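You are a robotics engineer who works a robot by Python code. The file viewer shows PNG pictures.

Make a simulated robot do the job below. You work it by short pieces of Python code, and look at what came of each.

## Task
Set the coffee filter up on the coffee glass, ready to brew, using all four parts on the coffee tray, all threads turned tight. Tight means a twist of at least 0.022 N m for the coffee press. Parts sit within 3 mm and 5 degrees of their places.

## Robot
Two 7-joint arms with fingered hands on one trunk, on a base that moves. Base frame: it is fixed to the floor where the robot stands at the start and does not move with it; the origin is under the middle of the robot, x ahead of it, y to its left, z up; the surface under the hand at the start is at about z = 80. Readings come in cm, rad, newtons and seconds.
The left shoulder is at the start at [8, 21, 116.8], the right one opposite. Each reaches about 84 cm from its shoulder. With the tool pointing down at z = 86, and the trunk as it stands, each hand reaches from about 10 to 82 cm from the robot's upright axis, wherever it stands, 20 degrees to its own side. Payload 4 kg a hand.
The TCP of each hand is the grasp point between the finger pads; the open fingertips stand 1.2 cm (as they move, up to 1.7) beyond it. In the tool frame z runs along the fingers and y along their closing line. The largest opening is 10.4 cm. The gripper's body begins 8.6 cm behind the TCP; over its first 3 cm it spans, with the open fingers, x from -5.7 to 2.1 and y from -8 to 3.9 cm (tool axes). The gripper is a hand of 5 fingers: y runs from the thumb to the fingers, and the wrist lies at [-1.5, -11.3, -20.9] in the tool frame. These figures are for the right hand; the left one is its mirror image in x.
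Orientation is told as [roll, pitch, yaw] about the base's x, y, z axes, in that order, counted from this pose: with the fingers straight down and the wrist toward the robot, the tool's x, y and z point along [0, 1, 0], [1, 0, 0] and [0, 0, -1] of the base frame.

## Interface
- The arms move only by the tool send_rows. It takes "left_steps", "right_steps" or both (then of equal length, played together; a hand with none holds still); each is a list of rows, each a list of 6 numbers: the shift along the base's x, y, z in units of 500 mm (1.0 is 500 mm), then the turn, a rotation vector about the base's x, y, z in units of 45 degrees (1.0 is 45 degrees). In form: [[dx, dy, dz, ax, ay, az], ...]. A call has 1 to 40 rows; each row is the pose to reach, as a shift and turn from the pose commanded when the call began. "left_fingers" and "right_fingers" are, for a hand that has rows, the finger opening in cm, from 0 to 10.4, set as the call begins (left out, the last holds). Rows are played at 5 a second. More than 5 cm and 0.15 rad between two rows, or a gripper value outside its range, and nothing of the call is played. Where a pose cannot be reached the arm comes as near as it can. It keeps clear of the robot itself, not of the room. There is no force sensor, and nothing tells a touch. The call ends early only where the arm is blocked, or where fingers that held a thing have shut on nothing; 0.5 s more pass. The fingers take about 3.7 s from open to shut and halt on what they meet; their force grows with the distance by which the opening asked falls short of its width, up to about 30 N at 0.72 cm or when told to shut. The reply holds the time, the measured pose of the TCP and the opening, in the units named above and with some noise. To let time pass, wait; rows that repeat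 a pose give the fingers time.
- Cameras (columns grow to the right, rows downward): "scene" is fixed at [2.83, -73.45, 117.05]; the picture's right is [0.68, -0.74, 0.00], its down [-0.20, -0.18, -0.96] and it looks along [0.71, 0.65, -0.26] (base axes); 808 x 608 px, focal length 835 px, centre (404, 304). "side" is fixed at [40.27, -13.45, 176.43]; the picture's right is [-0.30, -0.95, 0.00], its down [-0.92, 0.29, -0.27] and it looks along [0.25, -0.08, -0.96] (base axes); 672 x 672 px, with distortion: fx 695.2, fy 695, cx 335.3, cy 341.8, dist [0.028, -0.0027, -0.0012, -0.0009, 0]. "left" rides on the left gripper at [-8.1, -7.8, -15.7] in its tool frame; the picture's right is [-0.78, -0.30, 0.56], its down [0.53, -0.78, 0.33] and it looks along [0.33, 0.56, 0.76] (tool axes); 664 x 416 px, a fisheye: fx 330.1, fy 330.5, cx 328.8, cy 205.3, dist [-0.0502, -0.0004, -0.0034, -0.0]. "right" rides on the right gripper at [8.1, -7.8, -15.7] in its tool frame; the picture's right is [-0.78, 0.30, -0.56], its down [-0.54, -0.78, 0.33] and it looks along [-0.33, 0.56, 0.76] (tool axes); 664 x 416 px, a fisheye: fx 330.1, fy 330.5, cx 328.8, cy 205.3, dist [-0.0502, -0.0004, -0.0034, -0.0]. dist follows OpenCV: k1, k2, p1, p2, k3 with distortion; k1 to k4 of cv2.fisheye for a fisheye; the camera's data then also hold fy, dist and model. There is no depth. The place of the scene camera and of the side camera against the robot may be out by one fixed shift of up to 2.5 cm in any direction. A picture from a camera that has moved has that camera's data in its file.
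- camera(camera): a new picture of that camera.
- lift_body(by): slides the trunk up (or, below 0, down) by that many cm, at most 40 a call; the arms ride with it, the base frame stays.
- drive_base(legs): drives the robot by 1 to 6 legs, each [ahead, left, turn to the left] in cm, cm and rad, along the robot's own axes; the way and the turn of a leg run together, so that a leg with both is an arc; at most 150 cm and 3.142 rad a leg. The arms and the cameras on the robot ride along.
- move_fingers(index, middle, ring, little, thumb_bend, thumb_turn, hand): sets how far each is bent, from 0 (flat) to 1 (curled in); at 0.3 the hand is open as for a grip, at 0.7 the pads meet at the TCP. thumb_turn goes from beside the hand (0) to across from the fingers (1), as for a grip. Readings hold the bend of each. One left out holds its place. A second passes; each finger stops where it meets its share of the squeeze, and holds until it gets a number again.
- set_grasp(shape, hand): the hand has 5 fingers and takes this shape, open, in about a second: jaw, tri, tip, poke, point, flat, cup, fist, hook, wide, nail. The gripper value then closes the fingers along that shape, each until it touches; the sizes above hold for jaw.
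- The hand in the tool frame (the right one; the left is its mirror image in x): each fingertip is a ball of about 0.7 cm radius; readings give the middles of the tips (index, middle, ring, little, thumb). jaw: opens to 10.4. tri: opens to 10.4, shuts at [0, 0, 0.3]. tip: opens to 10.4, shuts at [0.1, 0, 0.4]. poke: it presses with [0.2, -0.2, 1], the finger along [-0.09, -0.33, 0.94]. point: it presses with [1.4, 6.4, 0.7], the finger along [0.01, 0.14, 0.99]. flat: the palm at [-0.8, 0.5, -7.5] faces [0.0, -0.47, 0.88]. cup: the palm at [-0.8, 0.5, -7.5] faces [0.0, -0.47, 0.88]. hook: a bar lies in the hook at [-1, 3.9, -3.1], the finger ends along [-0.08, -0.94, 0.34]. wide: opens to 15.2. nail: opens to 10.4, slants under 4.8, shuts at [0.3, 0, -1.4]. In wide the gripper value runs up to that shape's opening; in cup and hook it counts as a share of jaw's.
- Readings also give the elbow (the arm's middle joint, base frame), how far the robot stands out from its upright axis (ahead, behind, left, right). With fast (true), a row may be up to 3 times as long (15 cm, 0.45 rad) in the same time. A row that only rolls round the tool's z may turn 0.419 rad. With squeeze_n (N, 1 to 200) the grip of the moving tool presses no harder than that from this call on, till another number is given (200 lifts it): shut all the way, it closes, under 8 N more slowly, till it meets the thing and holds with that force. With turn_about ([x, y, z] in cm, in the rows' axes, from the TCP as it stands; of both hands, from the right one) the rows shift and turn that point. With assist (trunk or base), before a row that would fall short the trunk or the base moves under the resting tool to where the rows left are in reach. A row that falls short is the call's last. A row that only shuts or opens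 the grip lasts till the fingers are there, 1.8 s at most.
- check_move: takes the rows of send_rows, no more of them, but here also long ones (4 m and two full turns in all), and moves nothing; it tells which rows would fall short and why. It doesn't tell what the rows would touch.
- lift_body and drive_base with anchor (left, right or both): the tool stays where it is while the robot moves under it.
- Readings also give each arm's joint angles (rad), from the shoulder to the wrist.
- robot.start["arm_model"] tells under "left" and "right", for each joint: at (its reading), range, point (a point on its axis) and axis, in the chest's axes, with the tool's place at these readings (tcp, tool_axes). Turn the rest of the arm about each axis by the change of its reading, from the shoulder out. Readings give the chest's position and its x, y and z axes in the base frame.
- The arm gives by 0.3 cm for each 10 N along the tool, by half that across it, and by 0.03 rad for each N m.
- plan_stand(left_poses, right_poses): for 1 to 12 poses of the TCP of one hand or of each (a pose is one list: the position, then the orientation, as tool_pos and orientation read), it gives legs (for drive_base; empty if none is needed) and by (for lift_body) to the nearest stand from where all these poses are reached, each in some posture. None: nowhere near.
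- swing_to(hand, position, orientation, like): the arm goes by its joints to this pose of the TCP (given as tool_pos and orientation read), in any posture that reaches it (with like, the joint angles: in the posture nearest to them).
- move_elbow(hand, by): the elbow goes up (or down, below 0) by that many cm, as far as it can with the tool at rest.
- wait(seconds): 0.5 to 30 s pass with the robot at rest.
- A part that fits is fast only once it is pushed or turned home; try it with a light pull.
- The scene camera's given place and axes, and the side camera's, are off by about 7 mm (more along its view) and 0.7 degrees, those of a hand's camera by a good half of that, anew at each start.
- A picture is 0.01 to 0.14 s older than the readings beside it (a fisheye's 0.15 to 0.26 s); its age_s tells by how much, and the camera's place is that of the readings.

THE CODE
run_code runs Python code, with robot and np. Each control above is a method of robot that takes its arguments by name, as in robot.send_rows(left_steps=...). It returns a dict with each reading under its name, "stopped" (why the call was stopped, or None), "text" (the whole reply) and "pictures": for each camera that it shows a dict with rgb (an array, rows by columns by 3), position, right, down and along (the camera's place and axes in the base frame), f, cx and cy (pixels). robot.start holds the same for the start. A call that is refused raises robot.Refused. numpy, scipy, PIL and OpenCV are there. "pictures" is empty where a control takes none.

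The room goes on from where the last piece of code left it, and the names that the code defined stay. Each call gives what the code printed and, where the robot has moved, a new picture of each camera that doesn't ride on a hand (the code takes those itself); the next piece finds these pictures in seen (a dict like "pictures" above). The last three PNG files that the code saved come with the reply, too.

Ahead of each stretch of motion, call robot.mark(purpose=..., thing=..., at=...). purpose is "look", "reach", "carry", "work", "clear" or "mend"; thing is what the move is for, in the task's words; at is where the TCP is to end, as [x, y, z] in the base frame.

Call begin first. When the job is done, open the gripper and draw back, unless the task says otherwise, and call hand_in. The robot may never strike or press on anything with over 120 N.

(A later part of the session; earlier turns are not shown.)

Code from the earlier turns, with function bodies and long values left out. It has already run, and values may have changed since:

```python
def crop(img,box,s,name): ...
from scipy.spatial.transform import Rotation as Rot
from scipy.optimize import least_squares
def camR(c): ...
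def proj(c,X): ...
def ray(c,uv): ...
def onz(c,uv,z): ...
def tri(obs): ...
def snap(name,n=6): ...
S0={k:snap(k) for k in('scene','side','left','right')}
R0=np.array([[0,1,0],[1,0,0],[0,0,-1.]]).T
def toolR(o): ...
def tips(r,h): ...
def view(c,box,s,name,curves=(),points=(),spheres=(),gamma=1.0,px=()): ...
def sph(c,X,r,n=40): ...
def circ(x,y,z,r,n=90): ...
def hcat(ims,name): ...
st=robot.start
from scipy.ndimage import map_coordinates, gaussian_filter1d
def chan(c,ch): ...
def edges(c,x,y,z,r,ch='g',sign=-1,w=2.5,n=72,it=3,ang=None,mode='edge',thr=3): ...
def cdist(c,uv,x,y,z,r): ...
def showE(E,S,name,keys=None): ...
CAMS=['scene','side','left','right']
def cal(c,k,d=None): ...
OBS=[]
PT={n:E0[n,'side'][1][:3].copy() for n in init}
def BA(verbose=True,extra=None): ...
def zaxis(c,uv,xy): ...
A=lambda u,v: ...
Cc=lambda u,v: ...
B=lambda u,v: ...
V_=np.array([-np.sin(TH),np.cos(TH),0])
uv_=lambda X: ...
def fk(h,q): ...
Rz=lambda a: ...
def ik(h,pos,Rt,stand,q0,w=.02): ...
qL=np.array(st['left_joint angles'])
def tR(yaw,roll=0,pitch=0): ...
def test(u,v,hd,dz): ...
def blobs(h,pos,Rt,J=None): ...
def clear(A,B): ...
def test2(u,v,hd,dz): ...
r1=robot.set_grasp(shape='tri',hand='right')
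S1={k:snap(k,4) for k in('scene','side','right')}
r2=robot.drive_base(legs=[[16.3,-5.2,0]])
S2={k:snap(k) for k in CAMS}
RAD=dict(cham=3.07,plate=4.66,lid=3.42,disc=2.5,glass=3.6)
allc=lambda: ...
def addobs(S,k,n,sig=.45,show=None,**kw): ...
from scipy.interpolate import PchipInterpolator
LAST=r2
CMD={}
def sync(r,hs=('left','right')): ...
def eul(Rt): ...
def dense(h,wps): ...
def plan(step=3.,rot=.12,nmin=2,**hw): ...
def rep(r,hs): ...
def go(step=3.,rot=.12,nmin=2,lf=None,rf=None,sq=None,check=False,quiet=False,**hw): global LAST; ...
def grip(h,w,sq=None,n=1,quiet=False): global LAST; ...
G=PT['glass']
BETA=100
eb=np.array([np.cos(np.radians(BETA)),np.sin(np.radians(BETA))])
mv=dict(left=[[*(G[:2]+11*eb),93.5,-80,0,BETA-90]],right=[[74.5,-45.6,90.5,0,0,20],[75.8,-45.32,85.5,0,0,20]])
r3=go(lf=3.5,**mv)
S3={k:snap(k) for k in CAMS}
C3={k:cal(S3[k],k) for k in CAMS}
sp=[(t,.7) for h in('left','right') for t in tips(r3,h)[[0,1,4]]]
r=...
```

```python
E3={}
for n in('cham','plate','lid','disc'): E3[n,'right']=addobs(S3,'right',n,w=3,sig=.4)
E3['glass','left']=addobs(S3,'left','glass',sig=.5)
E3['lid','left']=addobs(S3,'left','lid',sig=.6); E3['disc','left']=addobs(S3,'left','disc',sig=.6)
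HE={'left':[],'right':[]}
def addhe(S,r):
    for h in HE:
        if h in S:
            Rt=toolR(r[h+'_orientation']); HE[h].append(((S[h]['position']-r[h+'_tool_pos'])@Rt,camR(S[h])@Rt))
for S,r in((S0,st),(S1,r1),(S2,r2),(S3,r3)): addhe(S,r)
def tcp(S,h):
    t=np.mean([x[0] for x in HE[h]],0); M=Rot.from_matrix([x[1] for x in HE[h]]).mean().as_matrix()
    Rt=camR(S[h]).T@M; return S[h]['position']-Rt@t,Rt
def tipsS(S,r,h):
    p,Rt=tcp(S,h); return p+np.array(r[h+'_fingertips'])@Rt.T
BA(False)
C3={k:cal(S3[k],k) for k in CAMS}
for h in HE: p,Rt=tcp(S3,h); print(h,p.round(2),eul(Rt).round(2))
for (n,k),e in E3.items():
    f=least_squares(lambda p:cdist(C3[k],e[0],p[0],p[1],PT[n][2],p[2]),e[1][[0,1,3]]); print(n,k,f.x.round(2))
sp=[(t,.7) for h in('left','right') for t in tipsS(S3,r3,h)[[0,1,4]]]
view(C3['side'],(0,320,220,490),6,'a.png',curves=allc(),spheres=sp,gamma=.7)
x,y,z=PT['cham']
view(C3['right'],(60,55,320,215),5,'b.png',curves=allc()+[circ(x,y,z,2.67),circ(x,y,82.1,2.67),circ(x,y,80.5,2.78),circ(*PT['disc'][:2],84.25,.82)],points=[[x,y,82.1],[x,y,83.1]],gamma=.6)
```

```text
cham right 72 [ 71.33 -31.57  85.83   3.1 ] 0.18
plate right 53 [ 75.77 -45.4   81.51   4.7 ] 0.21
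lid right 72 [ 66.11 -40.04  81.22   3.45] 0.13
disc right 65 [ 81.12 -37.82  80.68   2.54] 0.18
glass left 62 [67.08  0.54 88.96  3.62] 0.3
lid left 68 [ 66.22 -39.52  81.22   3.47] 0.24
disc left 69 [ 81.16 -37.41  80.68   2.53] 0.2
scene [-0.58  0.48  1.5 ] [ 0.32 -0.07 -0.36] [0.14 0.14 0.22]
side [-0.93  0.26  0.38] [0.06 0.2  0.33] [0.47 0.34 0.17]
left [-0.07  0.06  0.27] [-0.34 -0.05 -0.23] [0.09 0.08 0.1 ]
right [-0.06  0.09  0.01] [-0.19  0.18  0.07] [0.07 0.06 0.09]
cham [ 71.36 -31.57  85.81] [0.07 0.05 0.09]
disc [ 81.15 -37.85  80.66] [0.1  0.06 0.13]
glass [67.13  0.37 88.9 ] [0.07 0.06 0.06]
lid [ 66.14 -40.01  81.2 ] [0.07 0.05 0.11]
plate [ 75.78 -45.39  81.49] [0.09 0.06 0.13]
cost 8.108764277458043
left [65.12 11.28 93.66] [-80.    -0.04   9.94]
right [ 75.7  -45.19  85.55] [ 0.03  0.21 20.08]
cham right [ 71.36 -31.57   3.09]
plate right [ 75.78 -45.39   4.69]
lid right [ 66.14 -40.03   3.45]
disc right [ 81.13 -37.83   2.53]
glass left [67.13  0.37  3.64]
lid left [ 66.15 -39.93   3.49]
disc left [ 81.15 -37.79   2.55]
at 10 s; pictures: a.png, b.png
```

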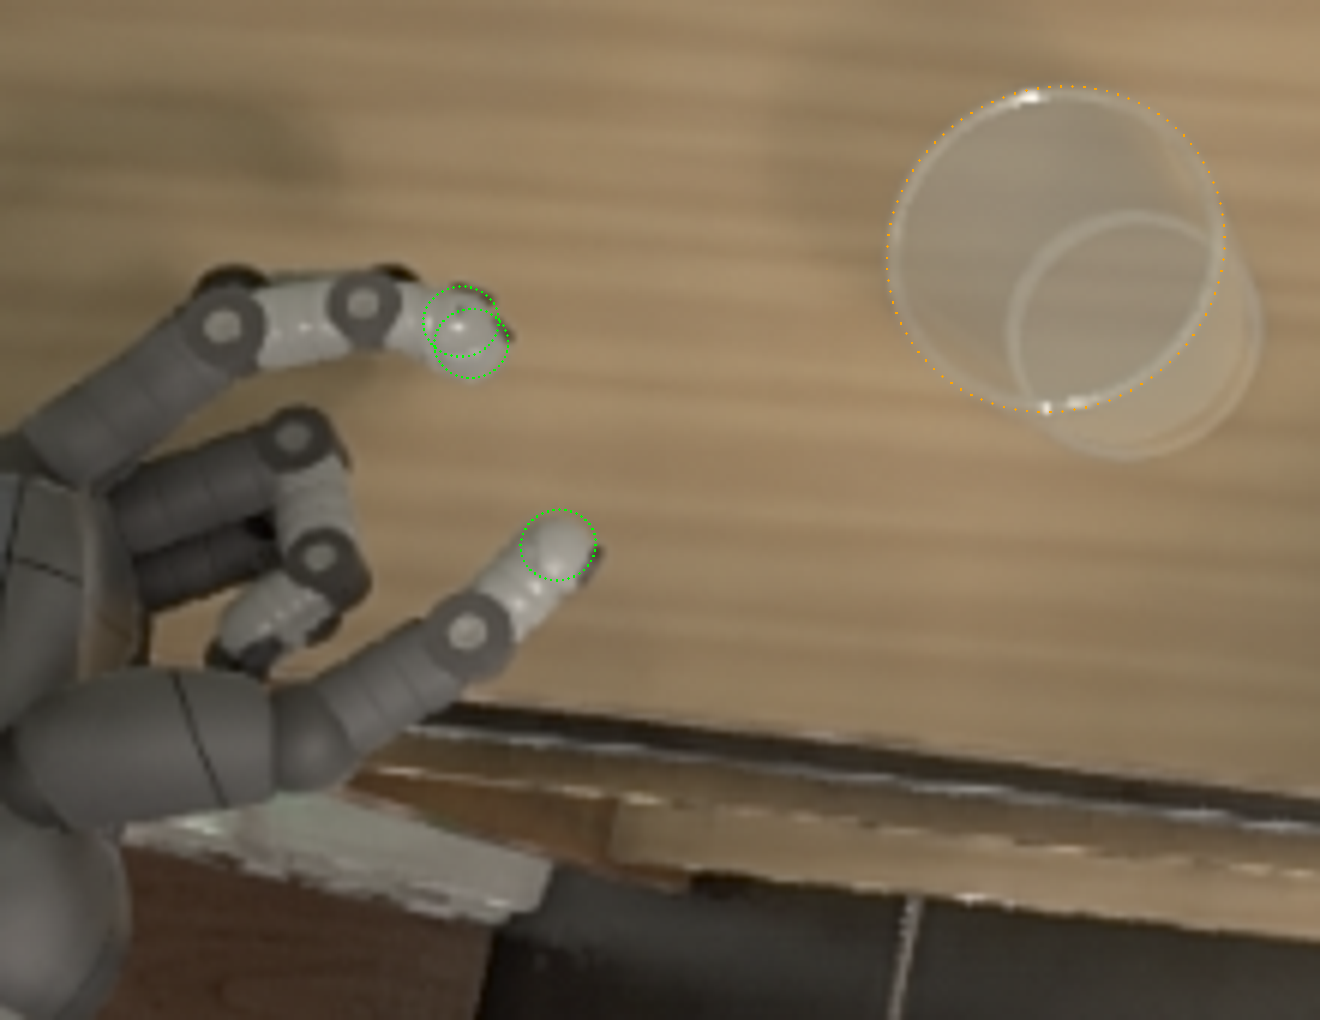

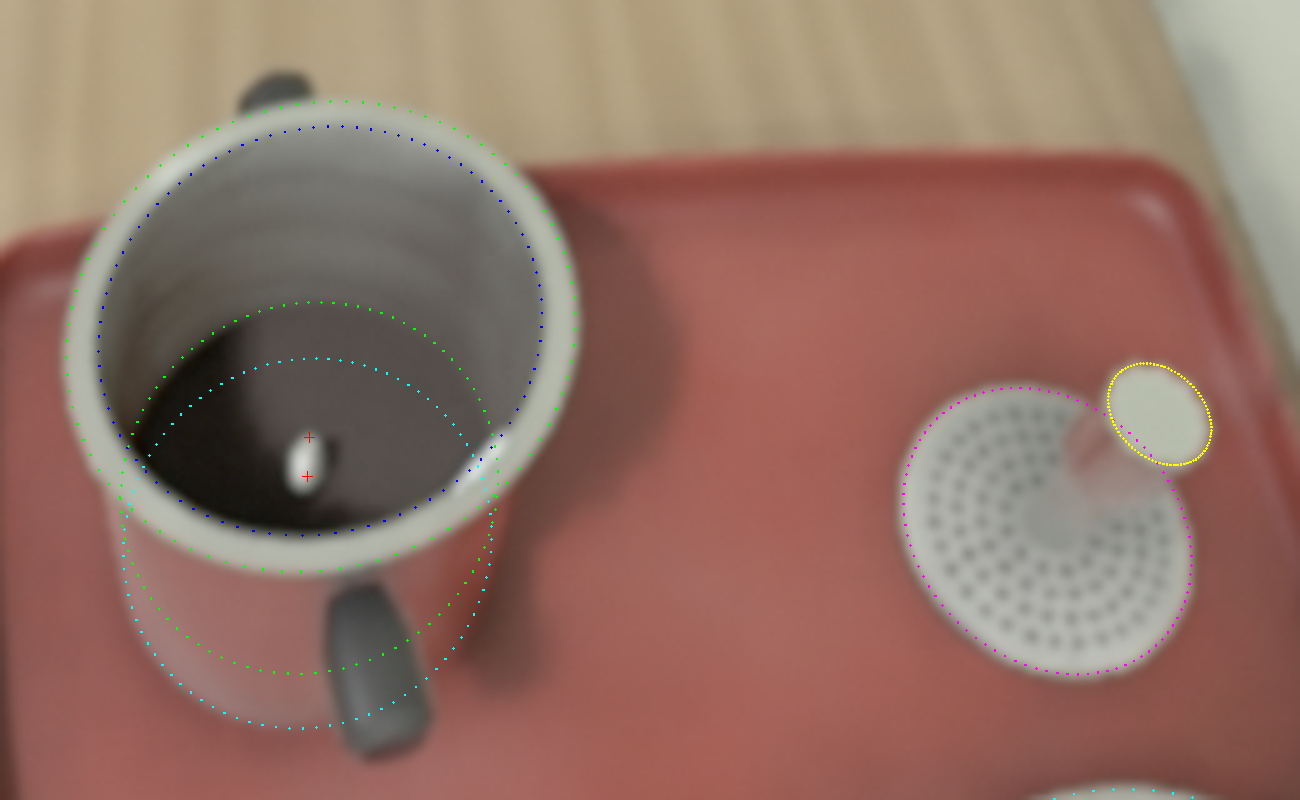

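```python
def resync(h):
    S={h:snap(h,1)}; p,Rt=tcp(S,h); print(h,'true-cmd',(p-CMD[h][0]).round(2),(eul(Rt)-eul(CMD[h][1])).round(2)); CMD[h]=(p,Rt)
resync('right'); resync('left')
go(step=1.2,right=[[75.78,-45.39,81.73,0,0,20]])
r4=grip('right',0,sq=6)
S4={k:snap(k,4) for k in CAMS}; C4={k:cal(S4[k],k) for k in CAMS}; addhe(S4,r4)
print(tcp(S4,'right')[0])
sp=[(t,.7) for t in tipsS(S4,r4,'right')[[0,1,4]]]
view(C4['right'],(150,120,450,400),4,'a.png',curves=allc(),spheres=sp,gamma=.7)
view(C4['scene'],(600,340,808,520),6,'c.png',curves=allc(),spheres=sp,gamma=.7)
```

```text
right true-cmd [-0.1   0.13  0.05] [0.03 0.21 0.08]
left true-cmd [-0.13  0.05  0.16] [-0.   -0.04 -0.06]
t 11.1 stopped: None ["right joints allow a turn about the tool's z of: [2.269, -0.698]"]
right pos [75.85, -45.38, 81.83] err [0.07 0.01 0.1 ] ori [-0.2 -0.3 20.1] gap 10.22 
  tips [[0.97, 5.8, 0.27], [-0.83, 5.87, 0.42], [-2.44, -0.72, -5.52], [-3.69, -0.86, -6.06], [-0.01, -5.97, 0.21]] 
  q [0.763, 0.737, -0.499, 0.883, 0.803, -1.087, -0.859] elbow [37.43, -39.74, 101.2]
t 12.6 stopped: None ["right joints allow a turn about the tool's z of: [2.269, -0.698]"]
right pos [75.88, -45.38, 81.8] err [0.1  0.01 0.07] ori [-0.2 -0.3 20.1] gap 8.5 
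  tips [[0.87, 4.93, 0.35], [-0.89, 4.98, 0.33], [-2.41, -0.65, -5.9], [-3.64, -0.78, -6.61], [-0.01, -5.28, 0.28]] 
  q [0.763, 0.737, -0.499, 0.881, 0.803, -1.086, -0.859] elbow [37.43, -39.74, 101.2]
[ 75.71826439 -45.34145695  81.84560516]
at 13 s; pictures: scene, side, a.png, c.png
```

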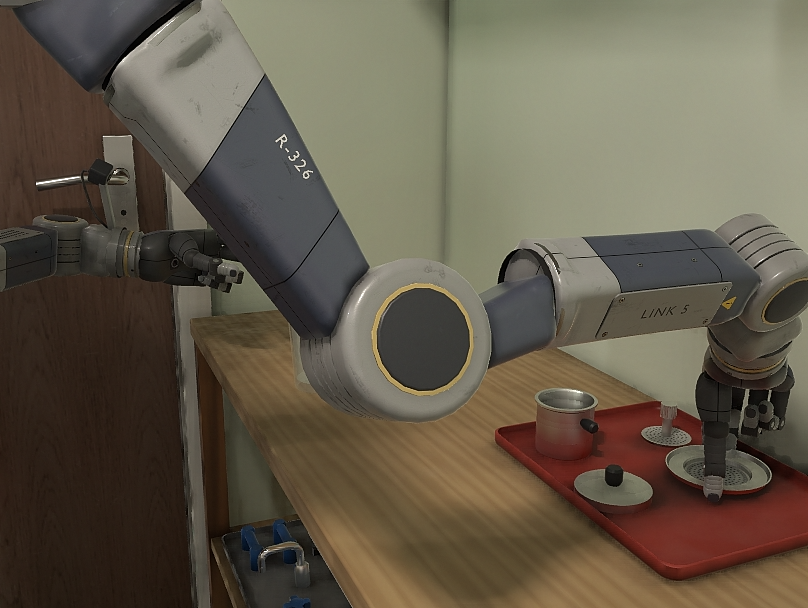

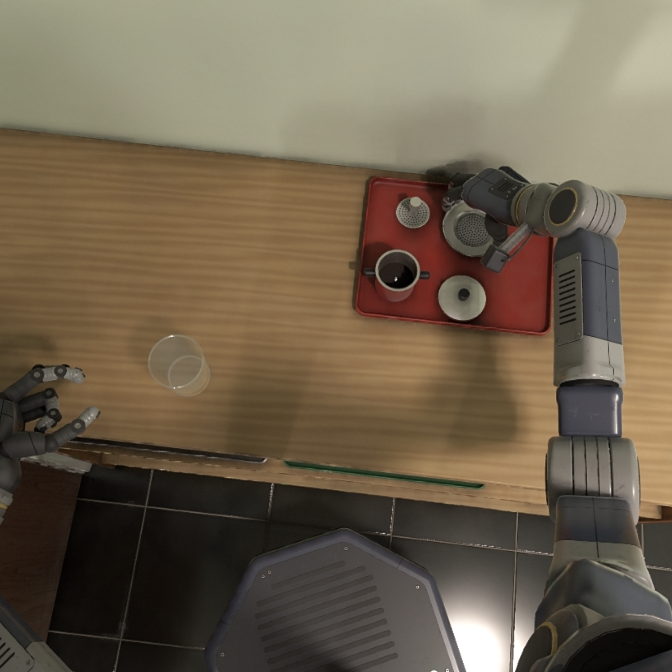

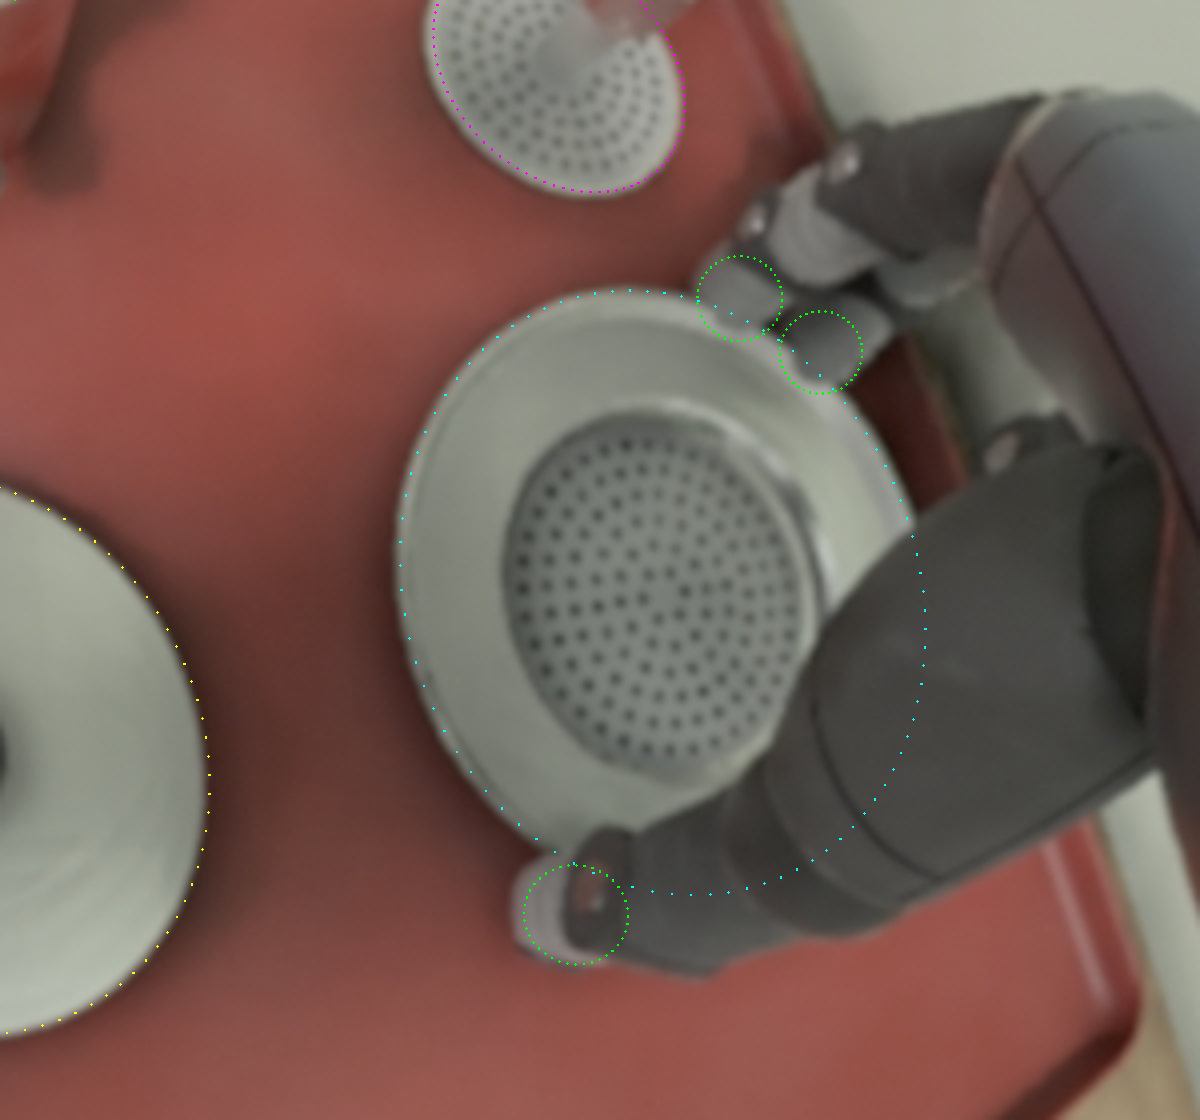

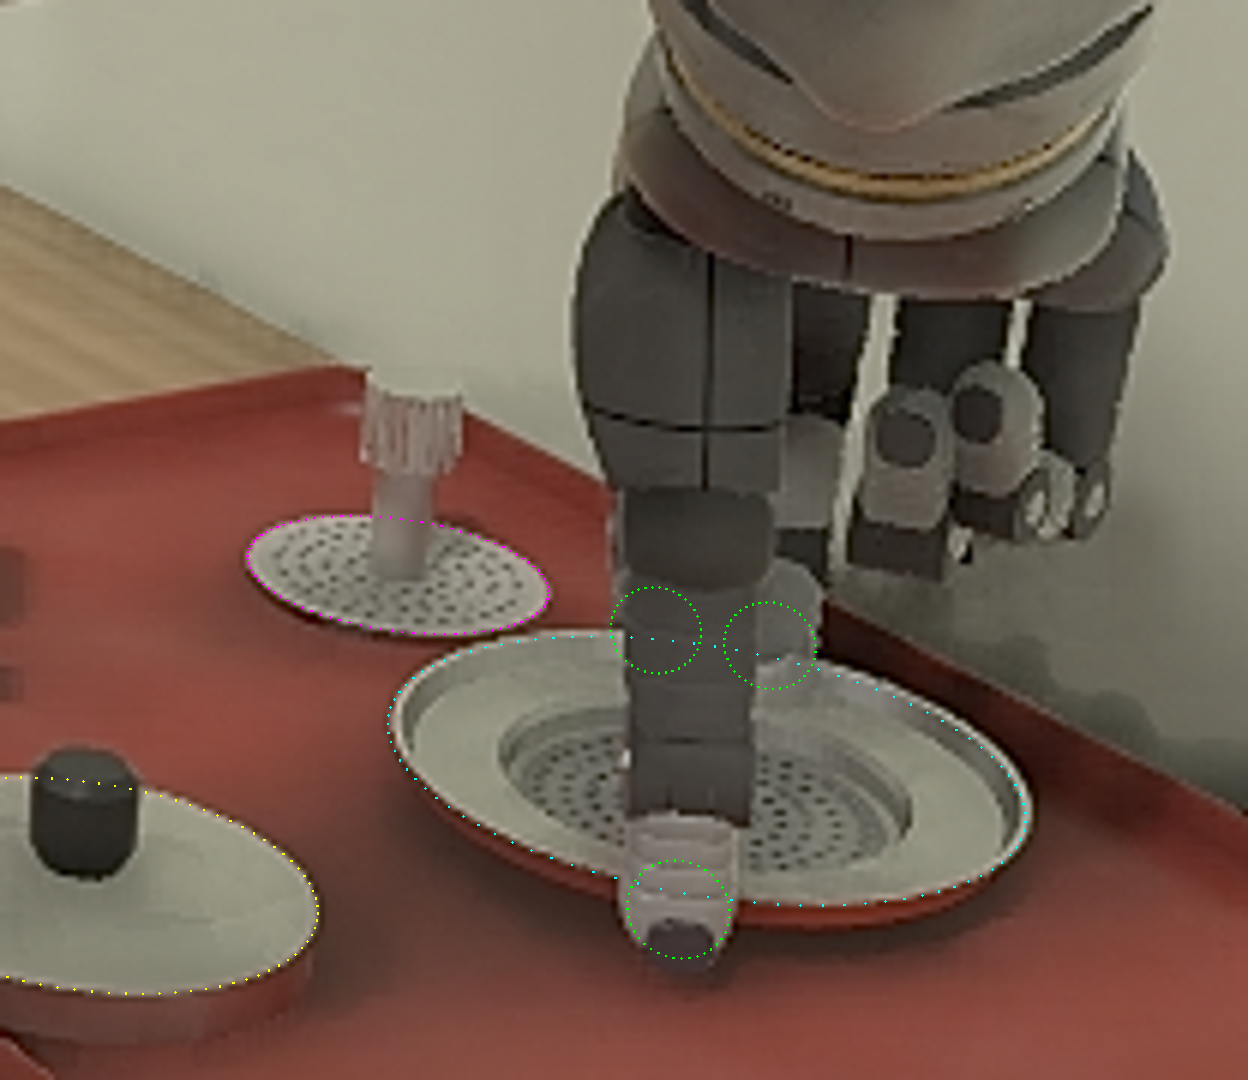

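```python
G=PT['glass'].copy()
robot.mark(purpose='carry',thing='filter plate onto the coffee glass',at=[float(G[0]),float(G[1]),89.7])
r5=go(step=2.5,right=[[75.7,-45.2,85.5,0,0,20],[74.5,-40,91.5,0,0,20],[68.2,-5,93.5,0,0,20],[G[0],G[1],91.5,0,0,20]])
S5={k:snap(k,5) for k in CAMS}; C5={k:cal(S5[k],k) for k in CAMS}; addhe(S5,r5)
p4,R4=tcp(S4,'right'); p5,R5=tcp(S5,'right'); pl=p5+R5@R4.T@(PT['plate']-p4); print(p5,eul(R5),pl)
cv=[circ(*pl,4.66),circ(*G,3.6)]
view(C5['right'],(150,120,450,400),4,'a.png',curves=cv,gamma=.7)
view(C5['left'],(290,210,470,380),6,'b.png',curves=cv,gamma=.7)
view(C5['side'],(110,300,250,420),8,'c.png',curves=cv,gamma=.7)
```

```text
t 19.1 stopped: None ["right joints allow a turn about the tool's z of: [2.269, -2.269]"]
right pos [67.11, 0.37, 91.5] err [-0.02  0.    0.  ] ori [ 0.1 -0.2 20.1] gap 8.51 
  tips [[0.87, 4.93, 0.35], [-0.89, 4.98, 0.33], [-2.49, -0.45, -6.63], [-3.69, -0.52, -7.12], [-0.01, -5.28, 0.28]] 
  q [-0.021, 0.634, -0.822, 1.529, 0.143, -1.389, 0.543] elbow [41.07, -27.62, 99.78]
[67.07977558  0.35844768 91.6134544 ] [ 0.12458157 -0.15032406 20.02023675] [67.13532139  0.31025195 91.2850346 ]
at 19 s; pictures: scene, side, a.png, b.png, c.png
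```

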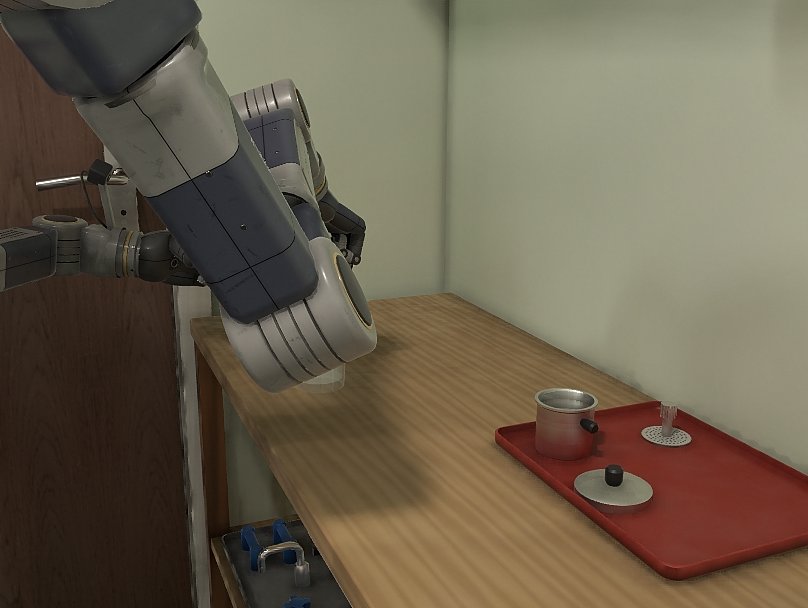

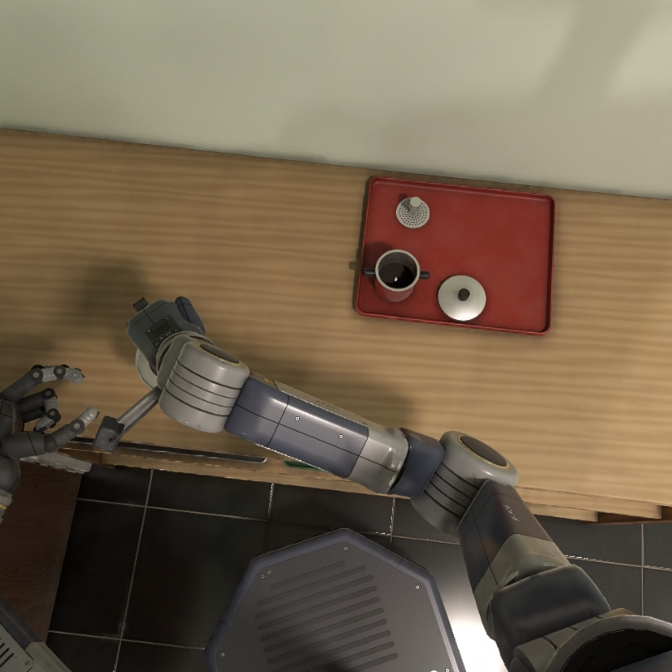

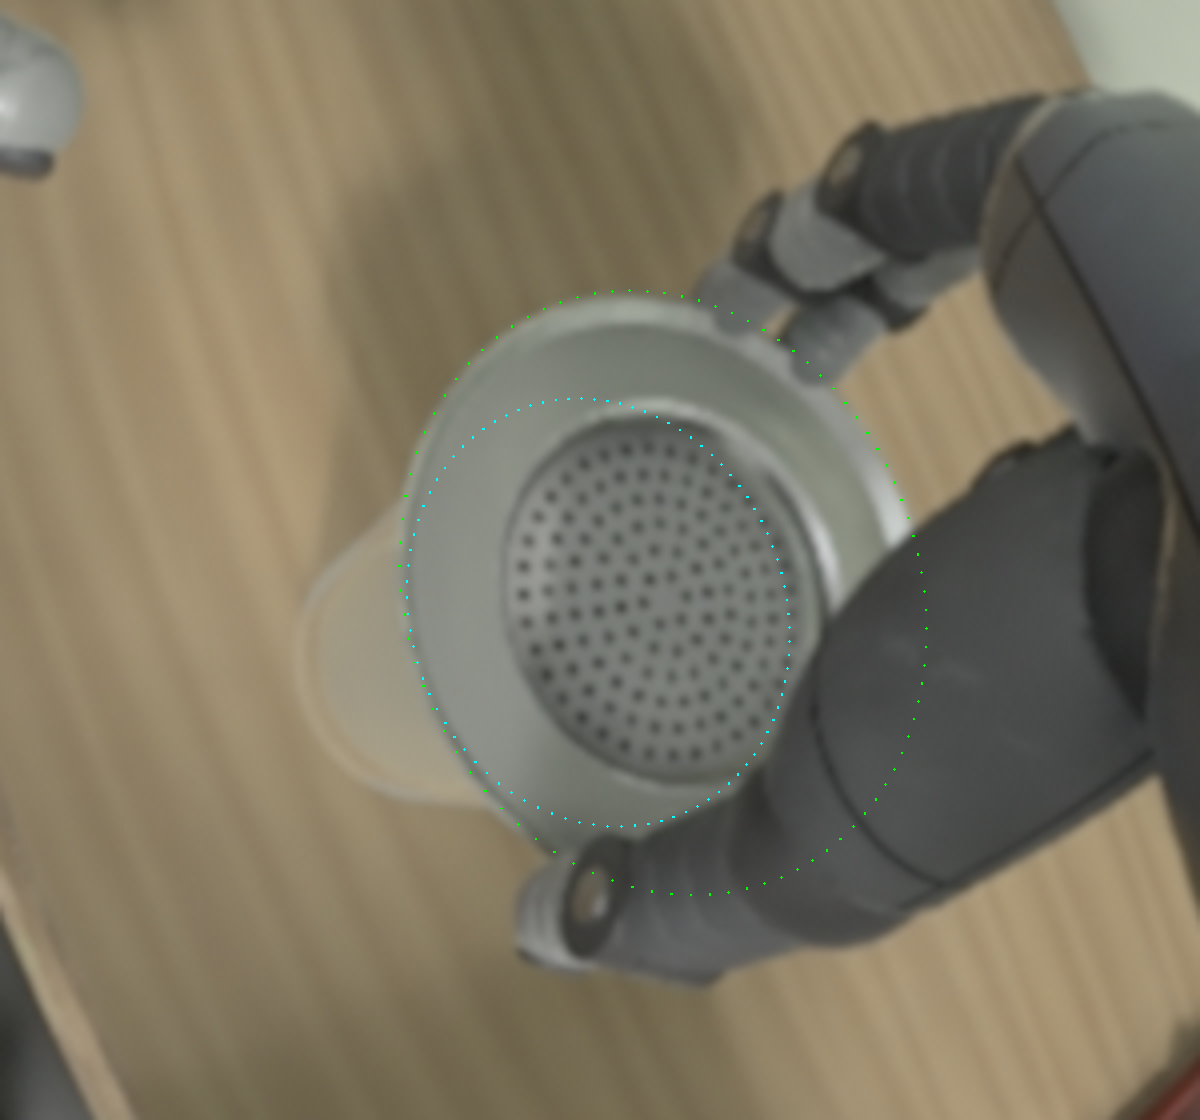

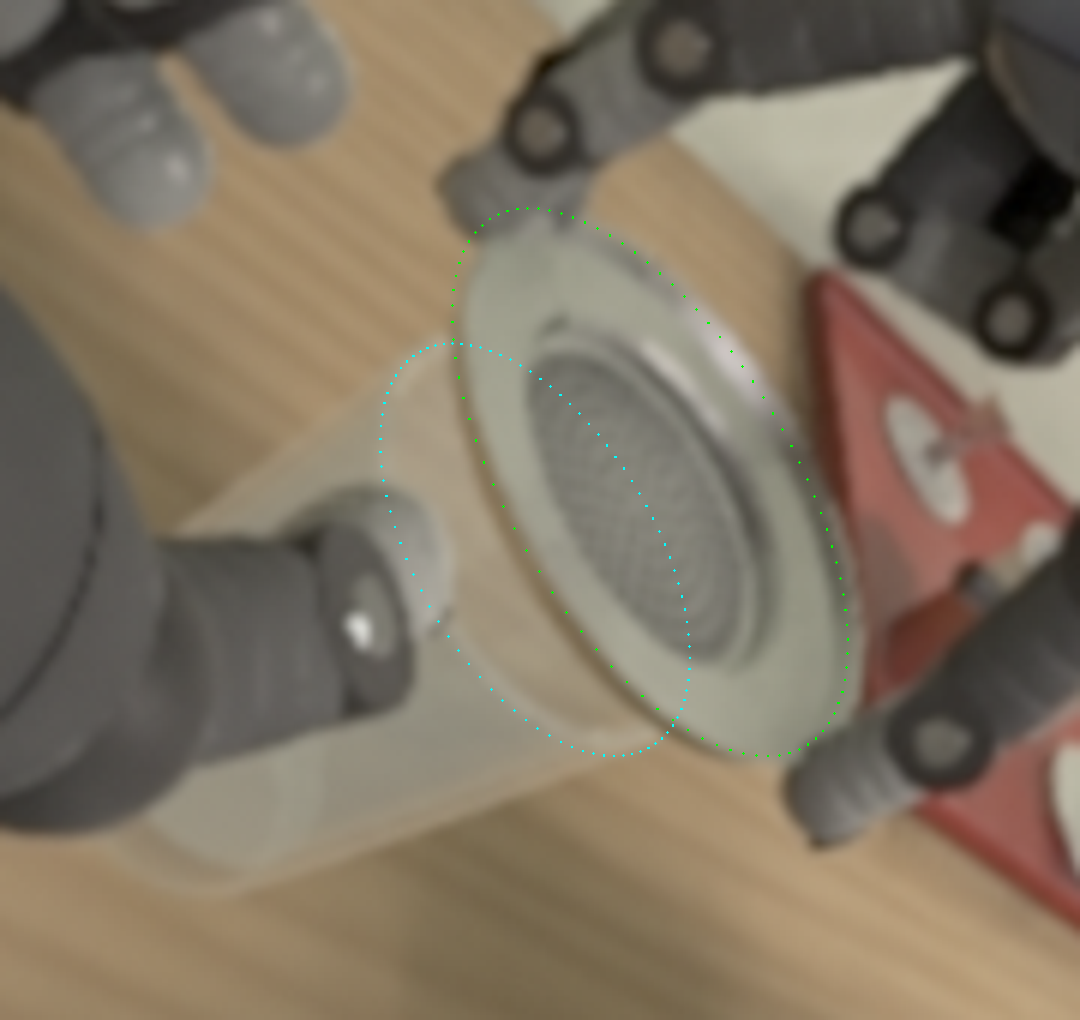

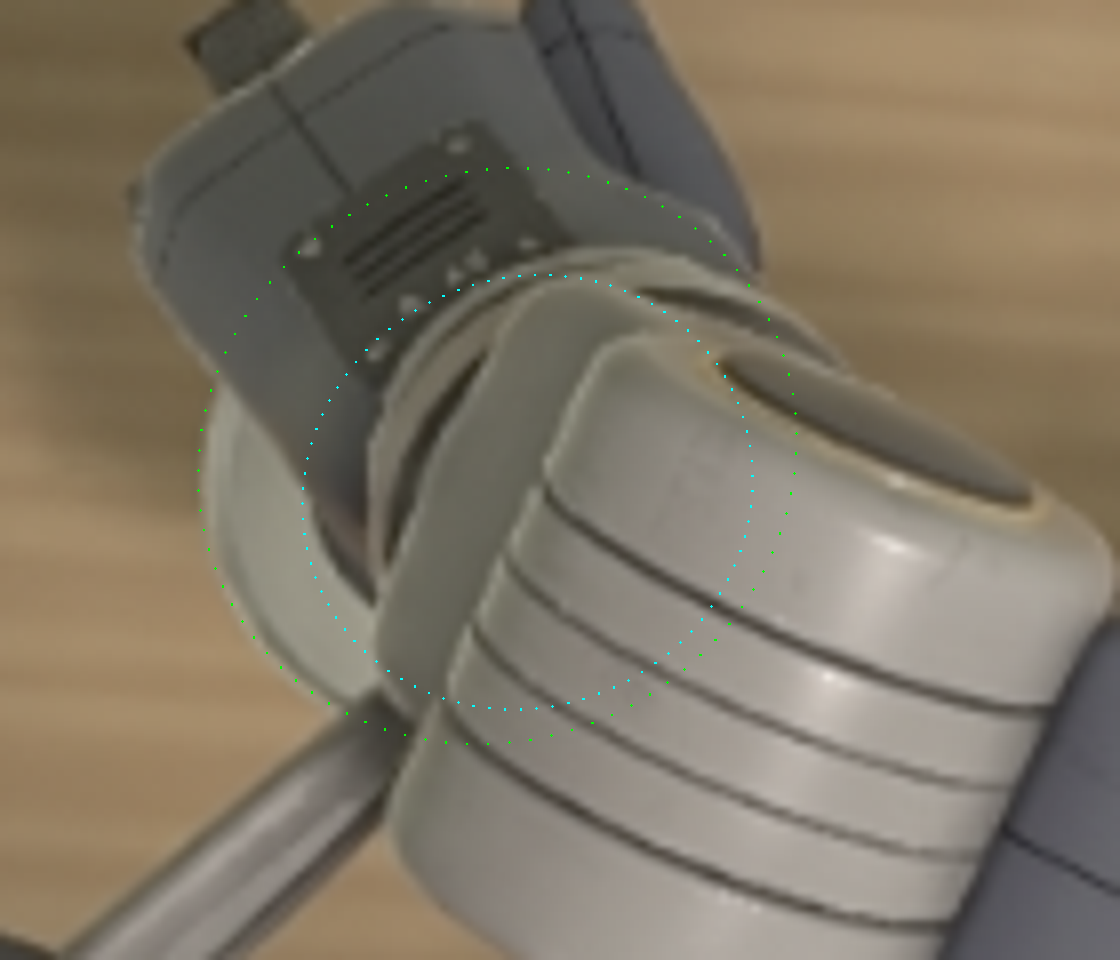

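```python
def circ3(p,r,a,dz=0):
    Rm=Rot.from_rotvec([p[3],p[4],0]).as_matrix()
    return np.array(p[:3])+np.c_[r*np.cos(a),r*np.sin(a),np.full(len(a),dz)]@Rm.T
AA=np.radians(np.arange(0,360,4.))
def fit3(specs,p0,w=2.5,prior=(1,1,1,.1,.1),it=3,thr=2):
    # specs: (cam, r, dz, angle ranges, channel, sign)
    p=np.r_[p0,0,0][:5].astype(float); pp=p.copy()
    for k in range(it):
        obs=[]; ww=w if k==0 else min(w,1.5); s=np.arange(-ww-1,ww+1.01,.1)
        for c,r,dz,ang,ch,sign in specs:
            a=AA[[ang is None or any(((np.degrees(t)-x)%360)<=((y-x)%360) for x,y in ang) for t in AA]]
            U=proj(c,circ3(p,r,a,dz)); T=proj(c,circ3(p,r,a+1e-3,dz))-U; N=np.c_[T[:,1],-T[:,0]]; N/=np.linalg.norm(N,axis=1,keepdims=True)
            if np.sum(N*(U-proj(c,circ3(p,0,a[:1],dz))))<0: N=-N
            ims=[chan(c,x) for x in (ch if ch=='rgb' else [ch])]; o=[]
            for u,nn,t in zip(U,N,a):
                q=u+np.outer(s,nn); g=[gaussian_filter1d(map_coordinates(im,[q[:,1],q[:,0]],order=1),5,order=1)*10 for im in ims]
                g=np.linalg.norm(g,axis=0) if sign==0 else g[0]*sign
                g[:10]=-1e9; g[-10:]=-1e9; j=np.argmax(g)
                if g[j]>thr and 10<j<len(s)-11: o.append(np.r_[q[j],nn,t])
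            obs.append(np.array(o).reshape(-1,5))
        def res(p):
            return np.concatenate([np.sum((proj(sp[0],circ3(p,sp[1],o[:,4],sp[2]))-o[:,:2])*o[:,2:4],1) for sp,o in zip(specs,obs) if len(o)]+[(p-pp)/np.array(prior)*.5])
        f=least_squares(res,p,loss='soft_l1',f_scale=.3); p=f.x
    print('fit',p[:3].round(2),'tilt',np.degrees(p[3:]).round(1),'n',[len(o) for o in obs],'mad',np.median(np.abs(f.fun)).round(2))
    return p,obs
def showfit(specs,p,obs,name,size=600,pad=15):
    ims=[]; cams=[]
    for sp in specs:
        if not any(sp[0] is c for c in cams): cams.append(sp[0])
    for c in cams:
        cv=[circ3(p,sp[1],AA,sp[2]) for sp in specs if sp[0] is c]; U=proj(c,np.vstack(cv)); m=(U.max(0)+U.min(0))/2; h=np.ptp(U,axis=0).max()/2+pad
        ims.append(view(c,(m[0]-h,m[1]-h,m[0]+h,m[1]+h),max(1,int(size/(2*h))),None,curves=cv,px=np.vstack([o[:,:2] for sp,o in zip(specs,obs) if sp[0] is c]),gamma=.7))
    hcat(ims,name)
sp=[(C5['right'],4.68,0,[(40,190),(335,5)],'rgb',0),(C5['left'],4.68,0,[(235,20),(40,205)],'rgb',0),(C5['side'],4.66,0,[(50,125)],'br',-1)]
p,o=fit3(sp,pl+[-.04,-.07,0],w=2); showfit(sp,p,o,'a.png')
```

```text
fit [66.91  0.27 91.48] tilt [-0.9  0.3] n [34, 70, 18] mad 0.25
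at 19 s; pictures: a.png
```

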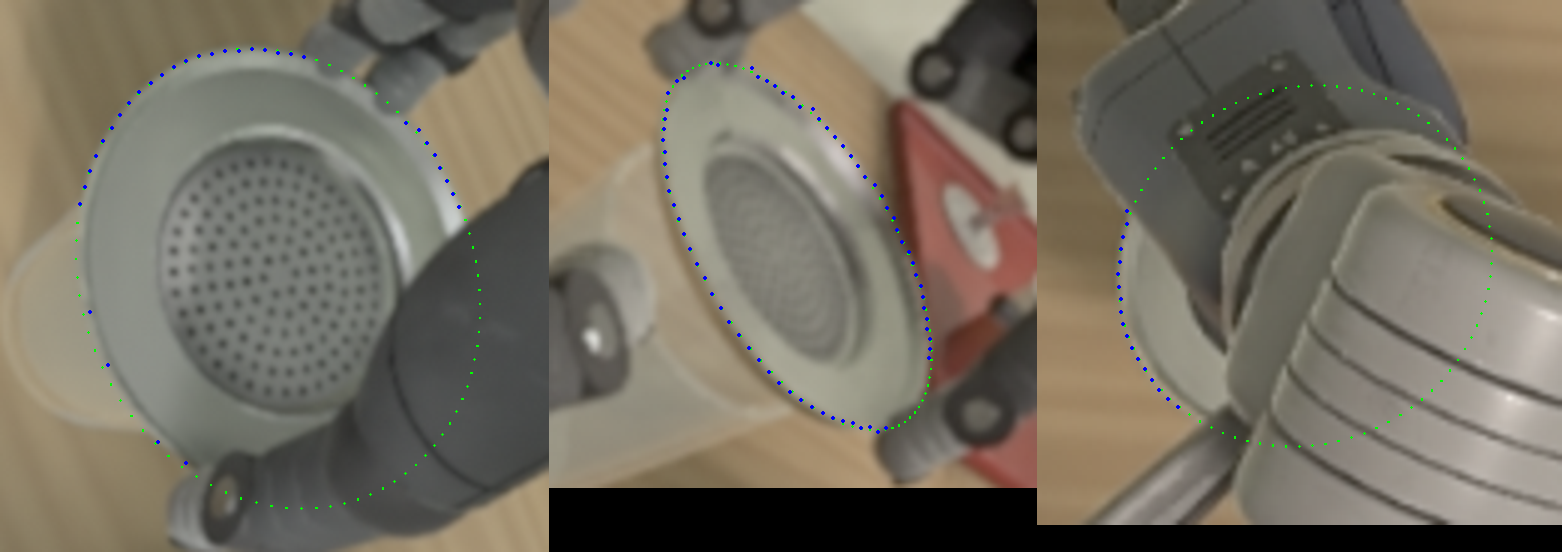

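```python
r6=go(step=.6,right=[[G[0]+.13,G[1]+.09,90.6,0,0,20],[G[0]+.13,G[1]+.09,89.57,0,0,20]])
S6={k:snap(k,5) for k in CAMS}; C6={k:cal(S6[k],k) for k in CAMS}; addhe(S6,r6); print(tcp(S6,'right')[0])
sp=[(C6['right'],4.68,0,[(40,190),(335,5)],'rgb',0),(C6['left'],4.68,0,[(235,20),(40,205)],'rgb',0),(C6['side'],4.66,0,[(50,125)],'br',-1)]
p,o=fit3(sp,[G[0],G[1],89.45],w=2); showfit(sp,p,o,'a.png')
view(C6['left'],(290,210,470,380),6,'b.png',curves=[circ(G[0],G[1],89.42,4.66),circ(*G,3.6)],gamma=.7)
```

```text
t 20.4 stopped: None ["right joints allow a turn about the tool's z of: [2.094, -2.269]"]
right pos [67.36, 0.39, 89.51] err [ 0.1  -0.07 -0.06] ori [ 0.1 -0.2 20.1] gap 8.57 
  tips [[0.87, 4.93, 0.35], [-0.89, 4.98, 0.33], [-2.49, -0.45, -6.63], [-3.69, -0.52, -7.12], [-0.01, -5.28, 0.28]] 
  q [-0.021, 0.607, -0.827, 1.489, 0.124, -1.332, 0.543] elbow [40.0, -27.53, 99.58]
[67.29247373  0.51684594 89.55661763]
fit [67.08  0.42 89.45] tilt [ 1.2 -1.7] n [26, 70, 18] mad 0.39
at 20 s; pictures: scene, side, a.png, b.png
```

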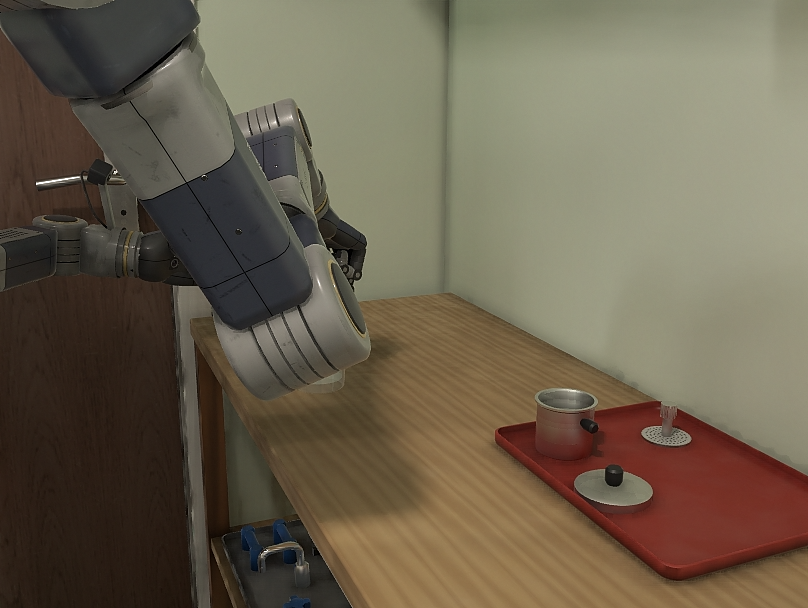

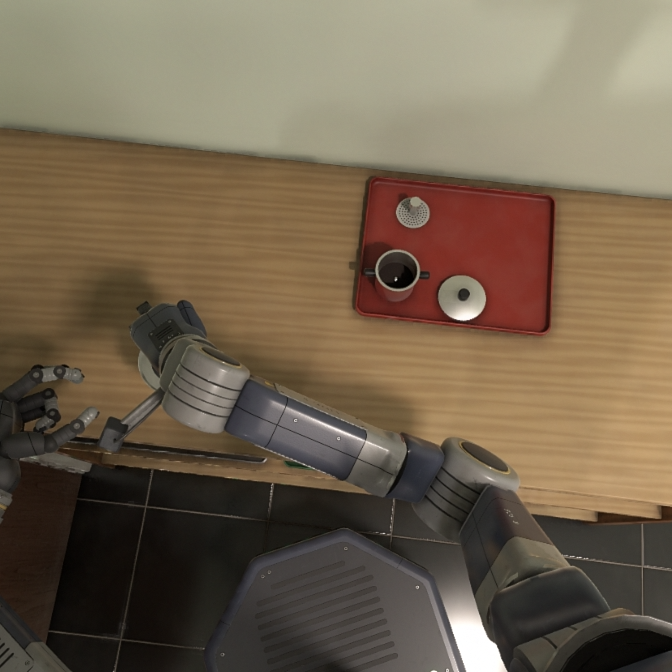

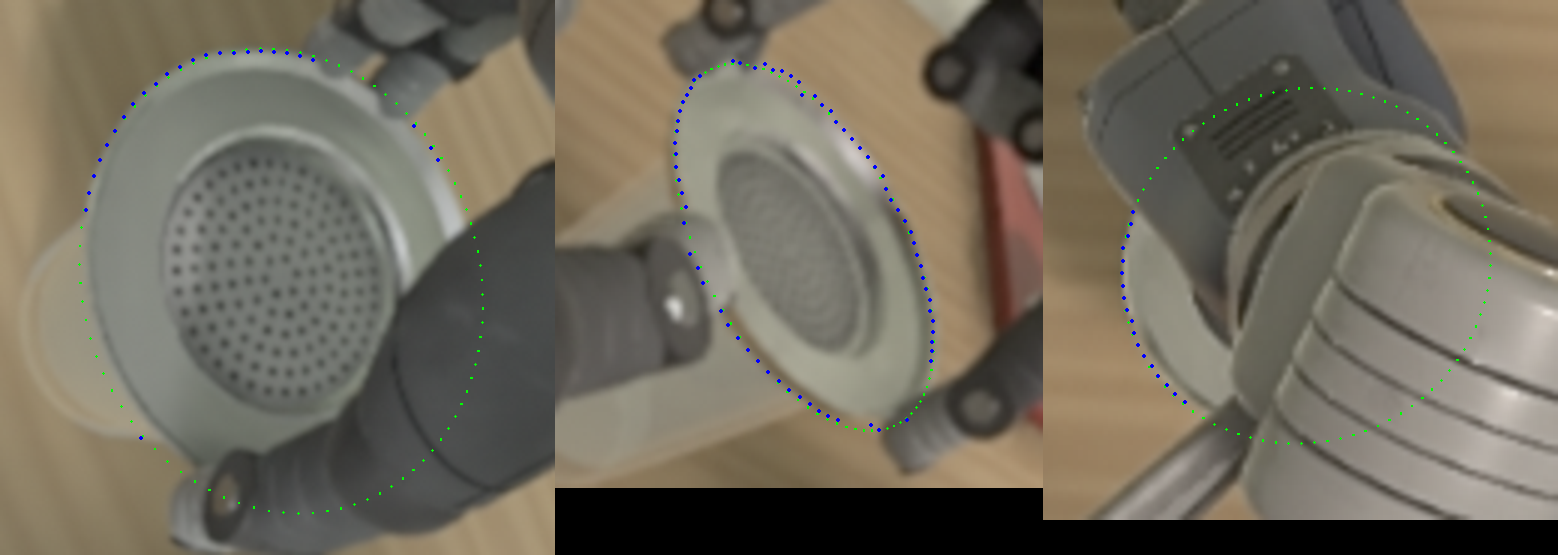

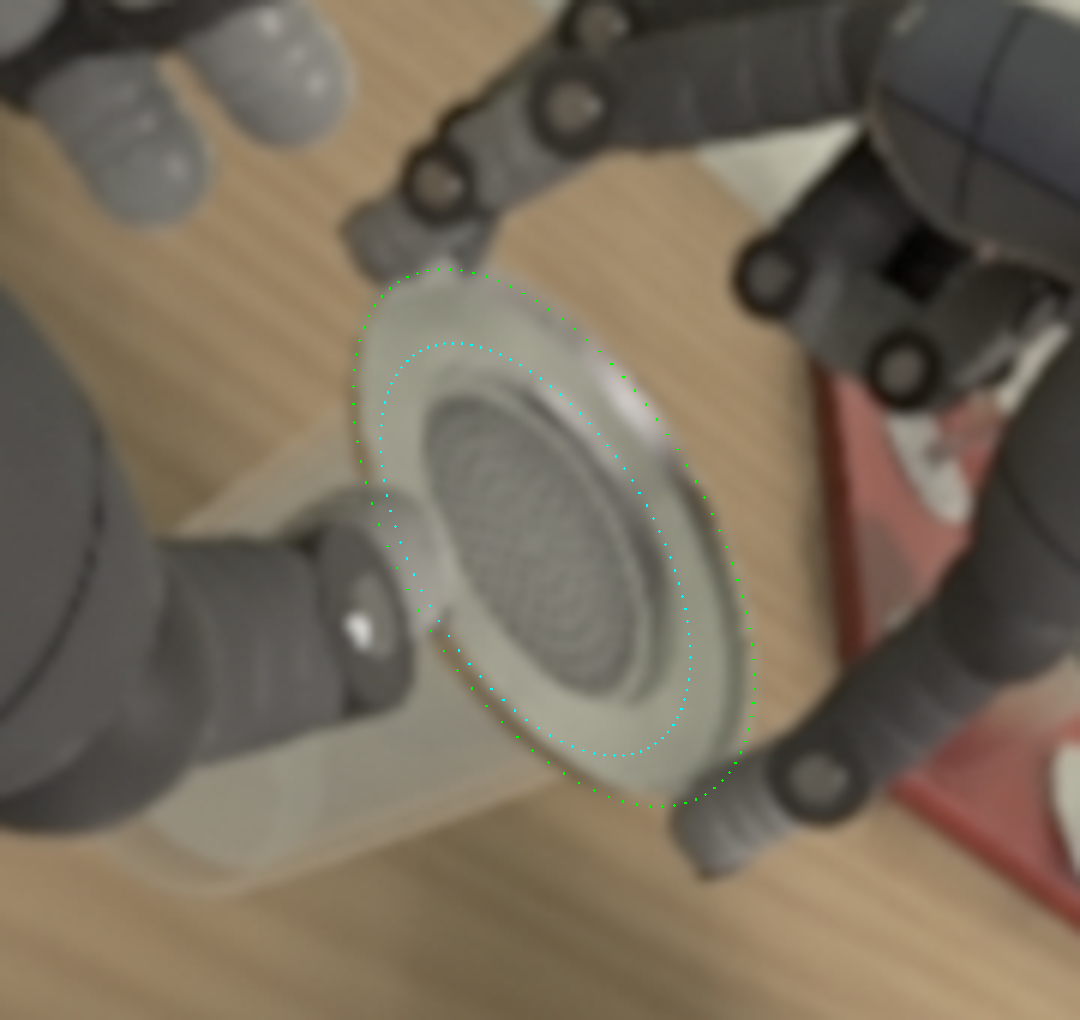

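```python
robot.mark(purpose='clear',thing='filter plate on the coffee glass',at=[67.3,0.5,92.5])
grip('right',10.4)
CH=PT['cham'].copy()
robot.mark(purpose='reach',thing='filter chamber on the coffee tray',at=[float(CH[0]),float(CH[1]),84.7])
r7=go(step=3,right=[[67.3,0.2,92.5,0,0,19],[68,-7,95,0,0,10],[71,-28.5,92.5,0,0,-19],[CH[0],CH[1],88.2,0,0,-21.3]])
S7={k:snap(k,5) for k in CAMS}; C7={k:cal(S7[k],k) for k in CAMS}; addhe(S7,r7); print(tcp(S7,'right')[0])
sp=[(C7['left'],4.68,0,[(135,80)],'rgb',0),(C7['side'],4.66,0,None,'br',-1)]
p,o=fit3(sp,[G[0],G[1],89.45],w=2); showfit(sp,p,o,'a.png')
view(C7['right'],(0,0,664,416),2,'b.png',curves=allc())
for n in('cham','lid','disc'):
    print(n,edges(C7['right'],*PT[n],RAD[n],w=3)[1:])
```

```text
t 21.9 stopped: None ["right joints allow a turn about the tool's z of: [2.094, -2.269]"]
right pos [67.36, 0.4, 89.54] err [ 0.1  -0.06 -0.03] ori [ 0.1 -0.2 20.1] gap 10.11 
  tips [[0.8, 5.88, 0.38], [-0.88, 5.91, 0.39], [-2.49, -0.61, -5.74], [-3.63, -0.8, -6.4], [0.0, -5.96, 0.14]] 
  q [-0.021, 0.607, -0.827, 1.489, 0.124, -1.332, 0.543] elbow [40.0, -27.53, 99.58]
t 26.0 stopped: None ["right joints allow a turn about the tool's z of: [2.618, -2.793]"]
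right pos [71.46, -31.48, 88.25] err [0.1  0.09 0.05] ori [ -0.1   0.  -21. ] gap 10.12 
  tips [[0.8, 5.88, 0.38], [-0.88, 5.91, 0.39], [-2.49, -0.71, -5.57], [-3.57, -0.84, -6.28], [0.0, -5.96, 0.14]] 
  q [0.539, 0.422, -0.618, 1.593, -0.044, -1.356, 0.471] elbow [32.82, -32.85, 96.79]
[ 71.38128825 -31.47923335  88.19597137]
fit [67.14  0.33 89.52] tilt [0.6 0.3] n [77, 89] mad 0.21
cham (array([ 71.50648137, -31.46957893,  85.80766529,   3.11045846]), 0.18130789497694388)
lid (array([ 66.25381277, -39.93262061,  81.20479396,   3.46832511]), 0.10871608789534856)
disc (array([ 81.29969134, -37.79131543,  80.65911539,   2.54692817]), 0.16877362464109527)
at 26 s; pictures: scene, side, a.png, b.png
```

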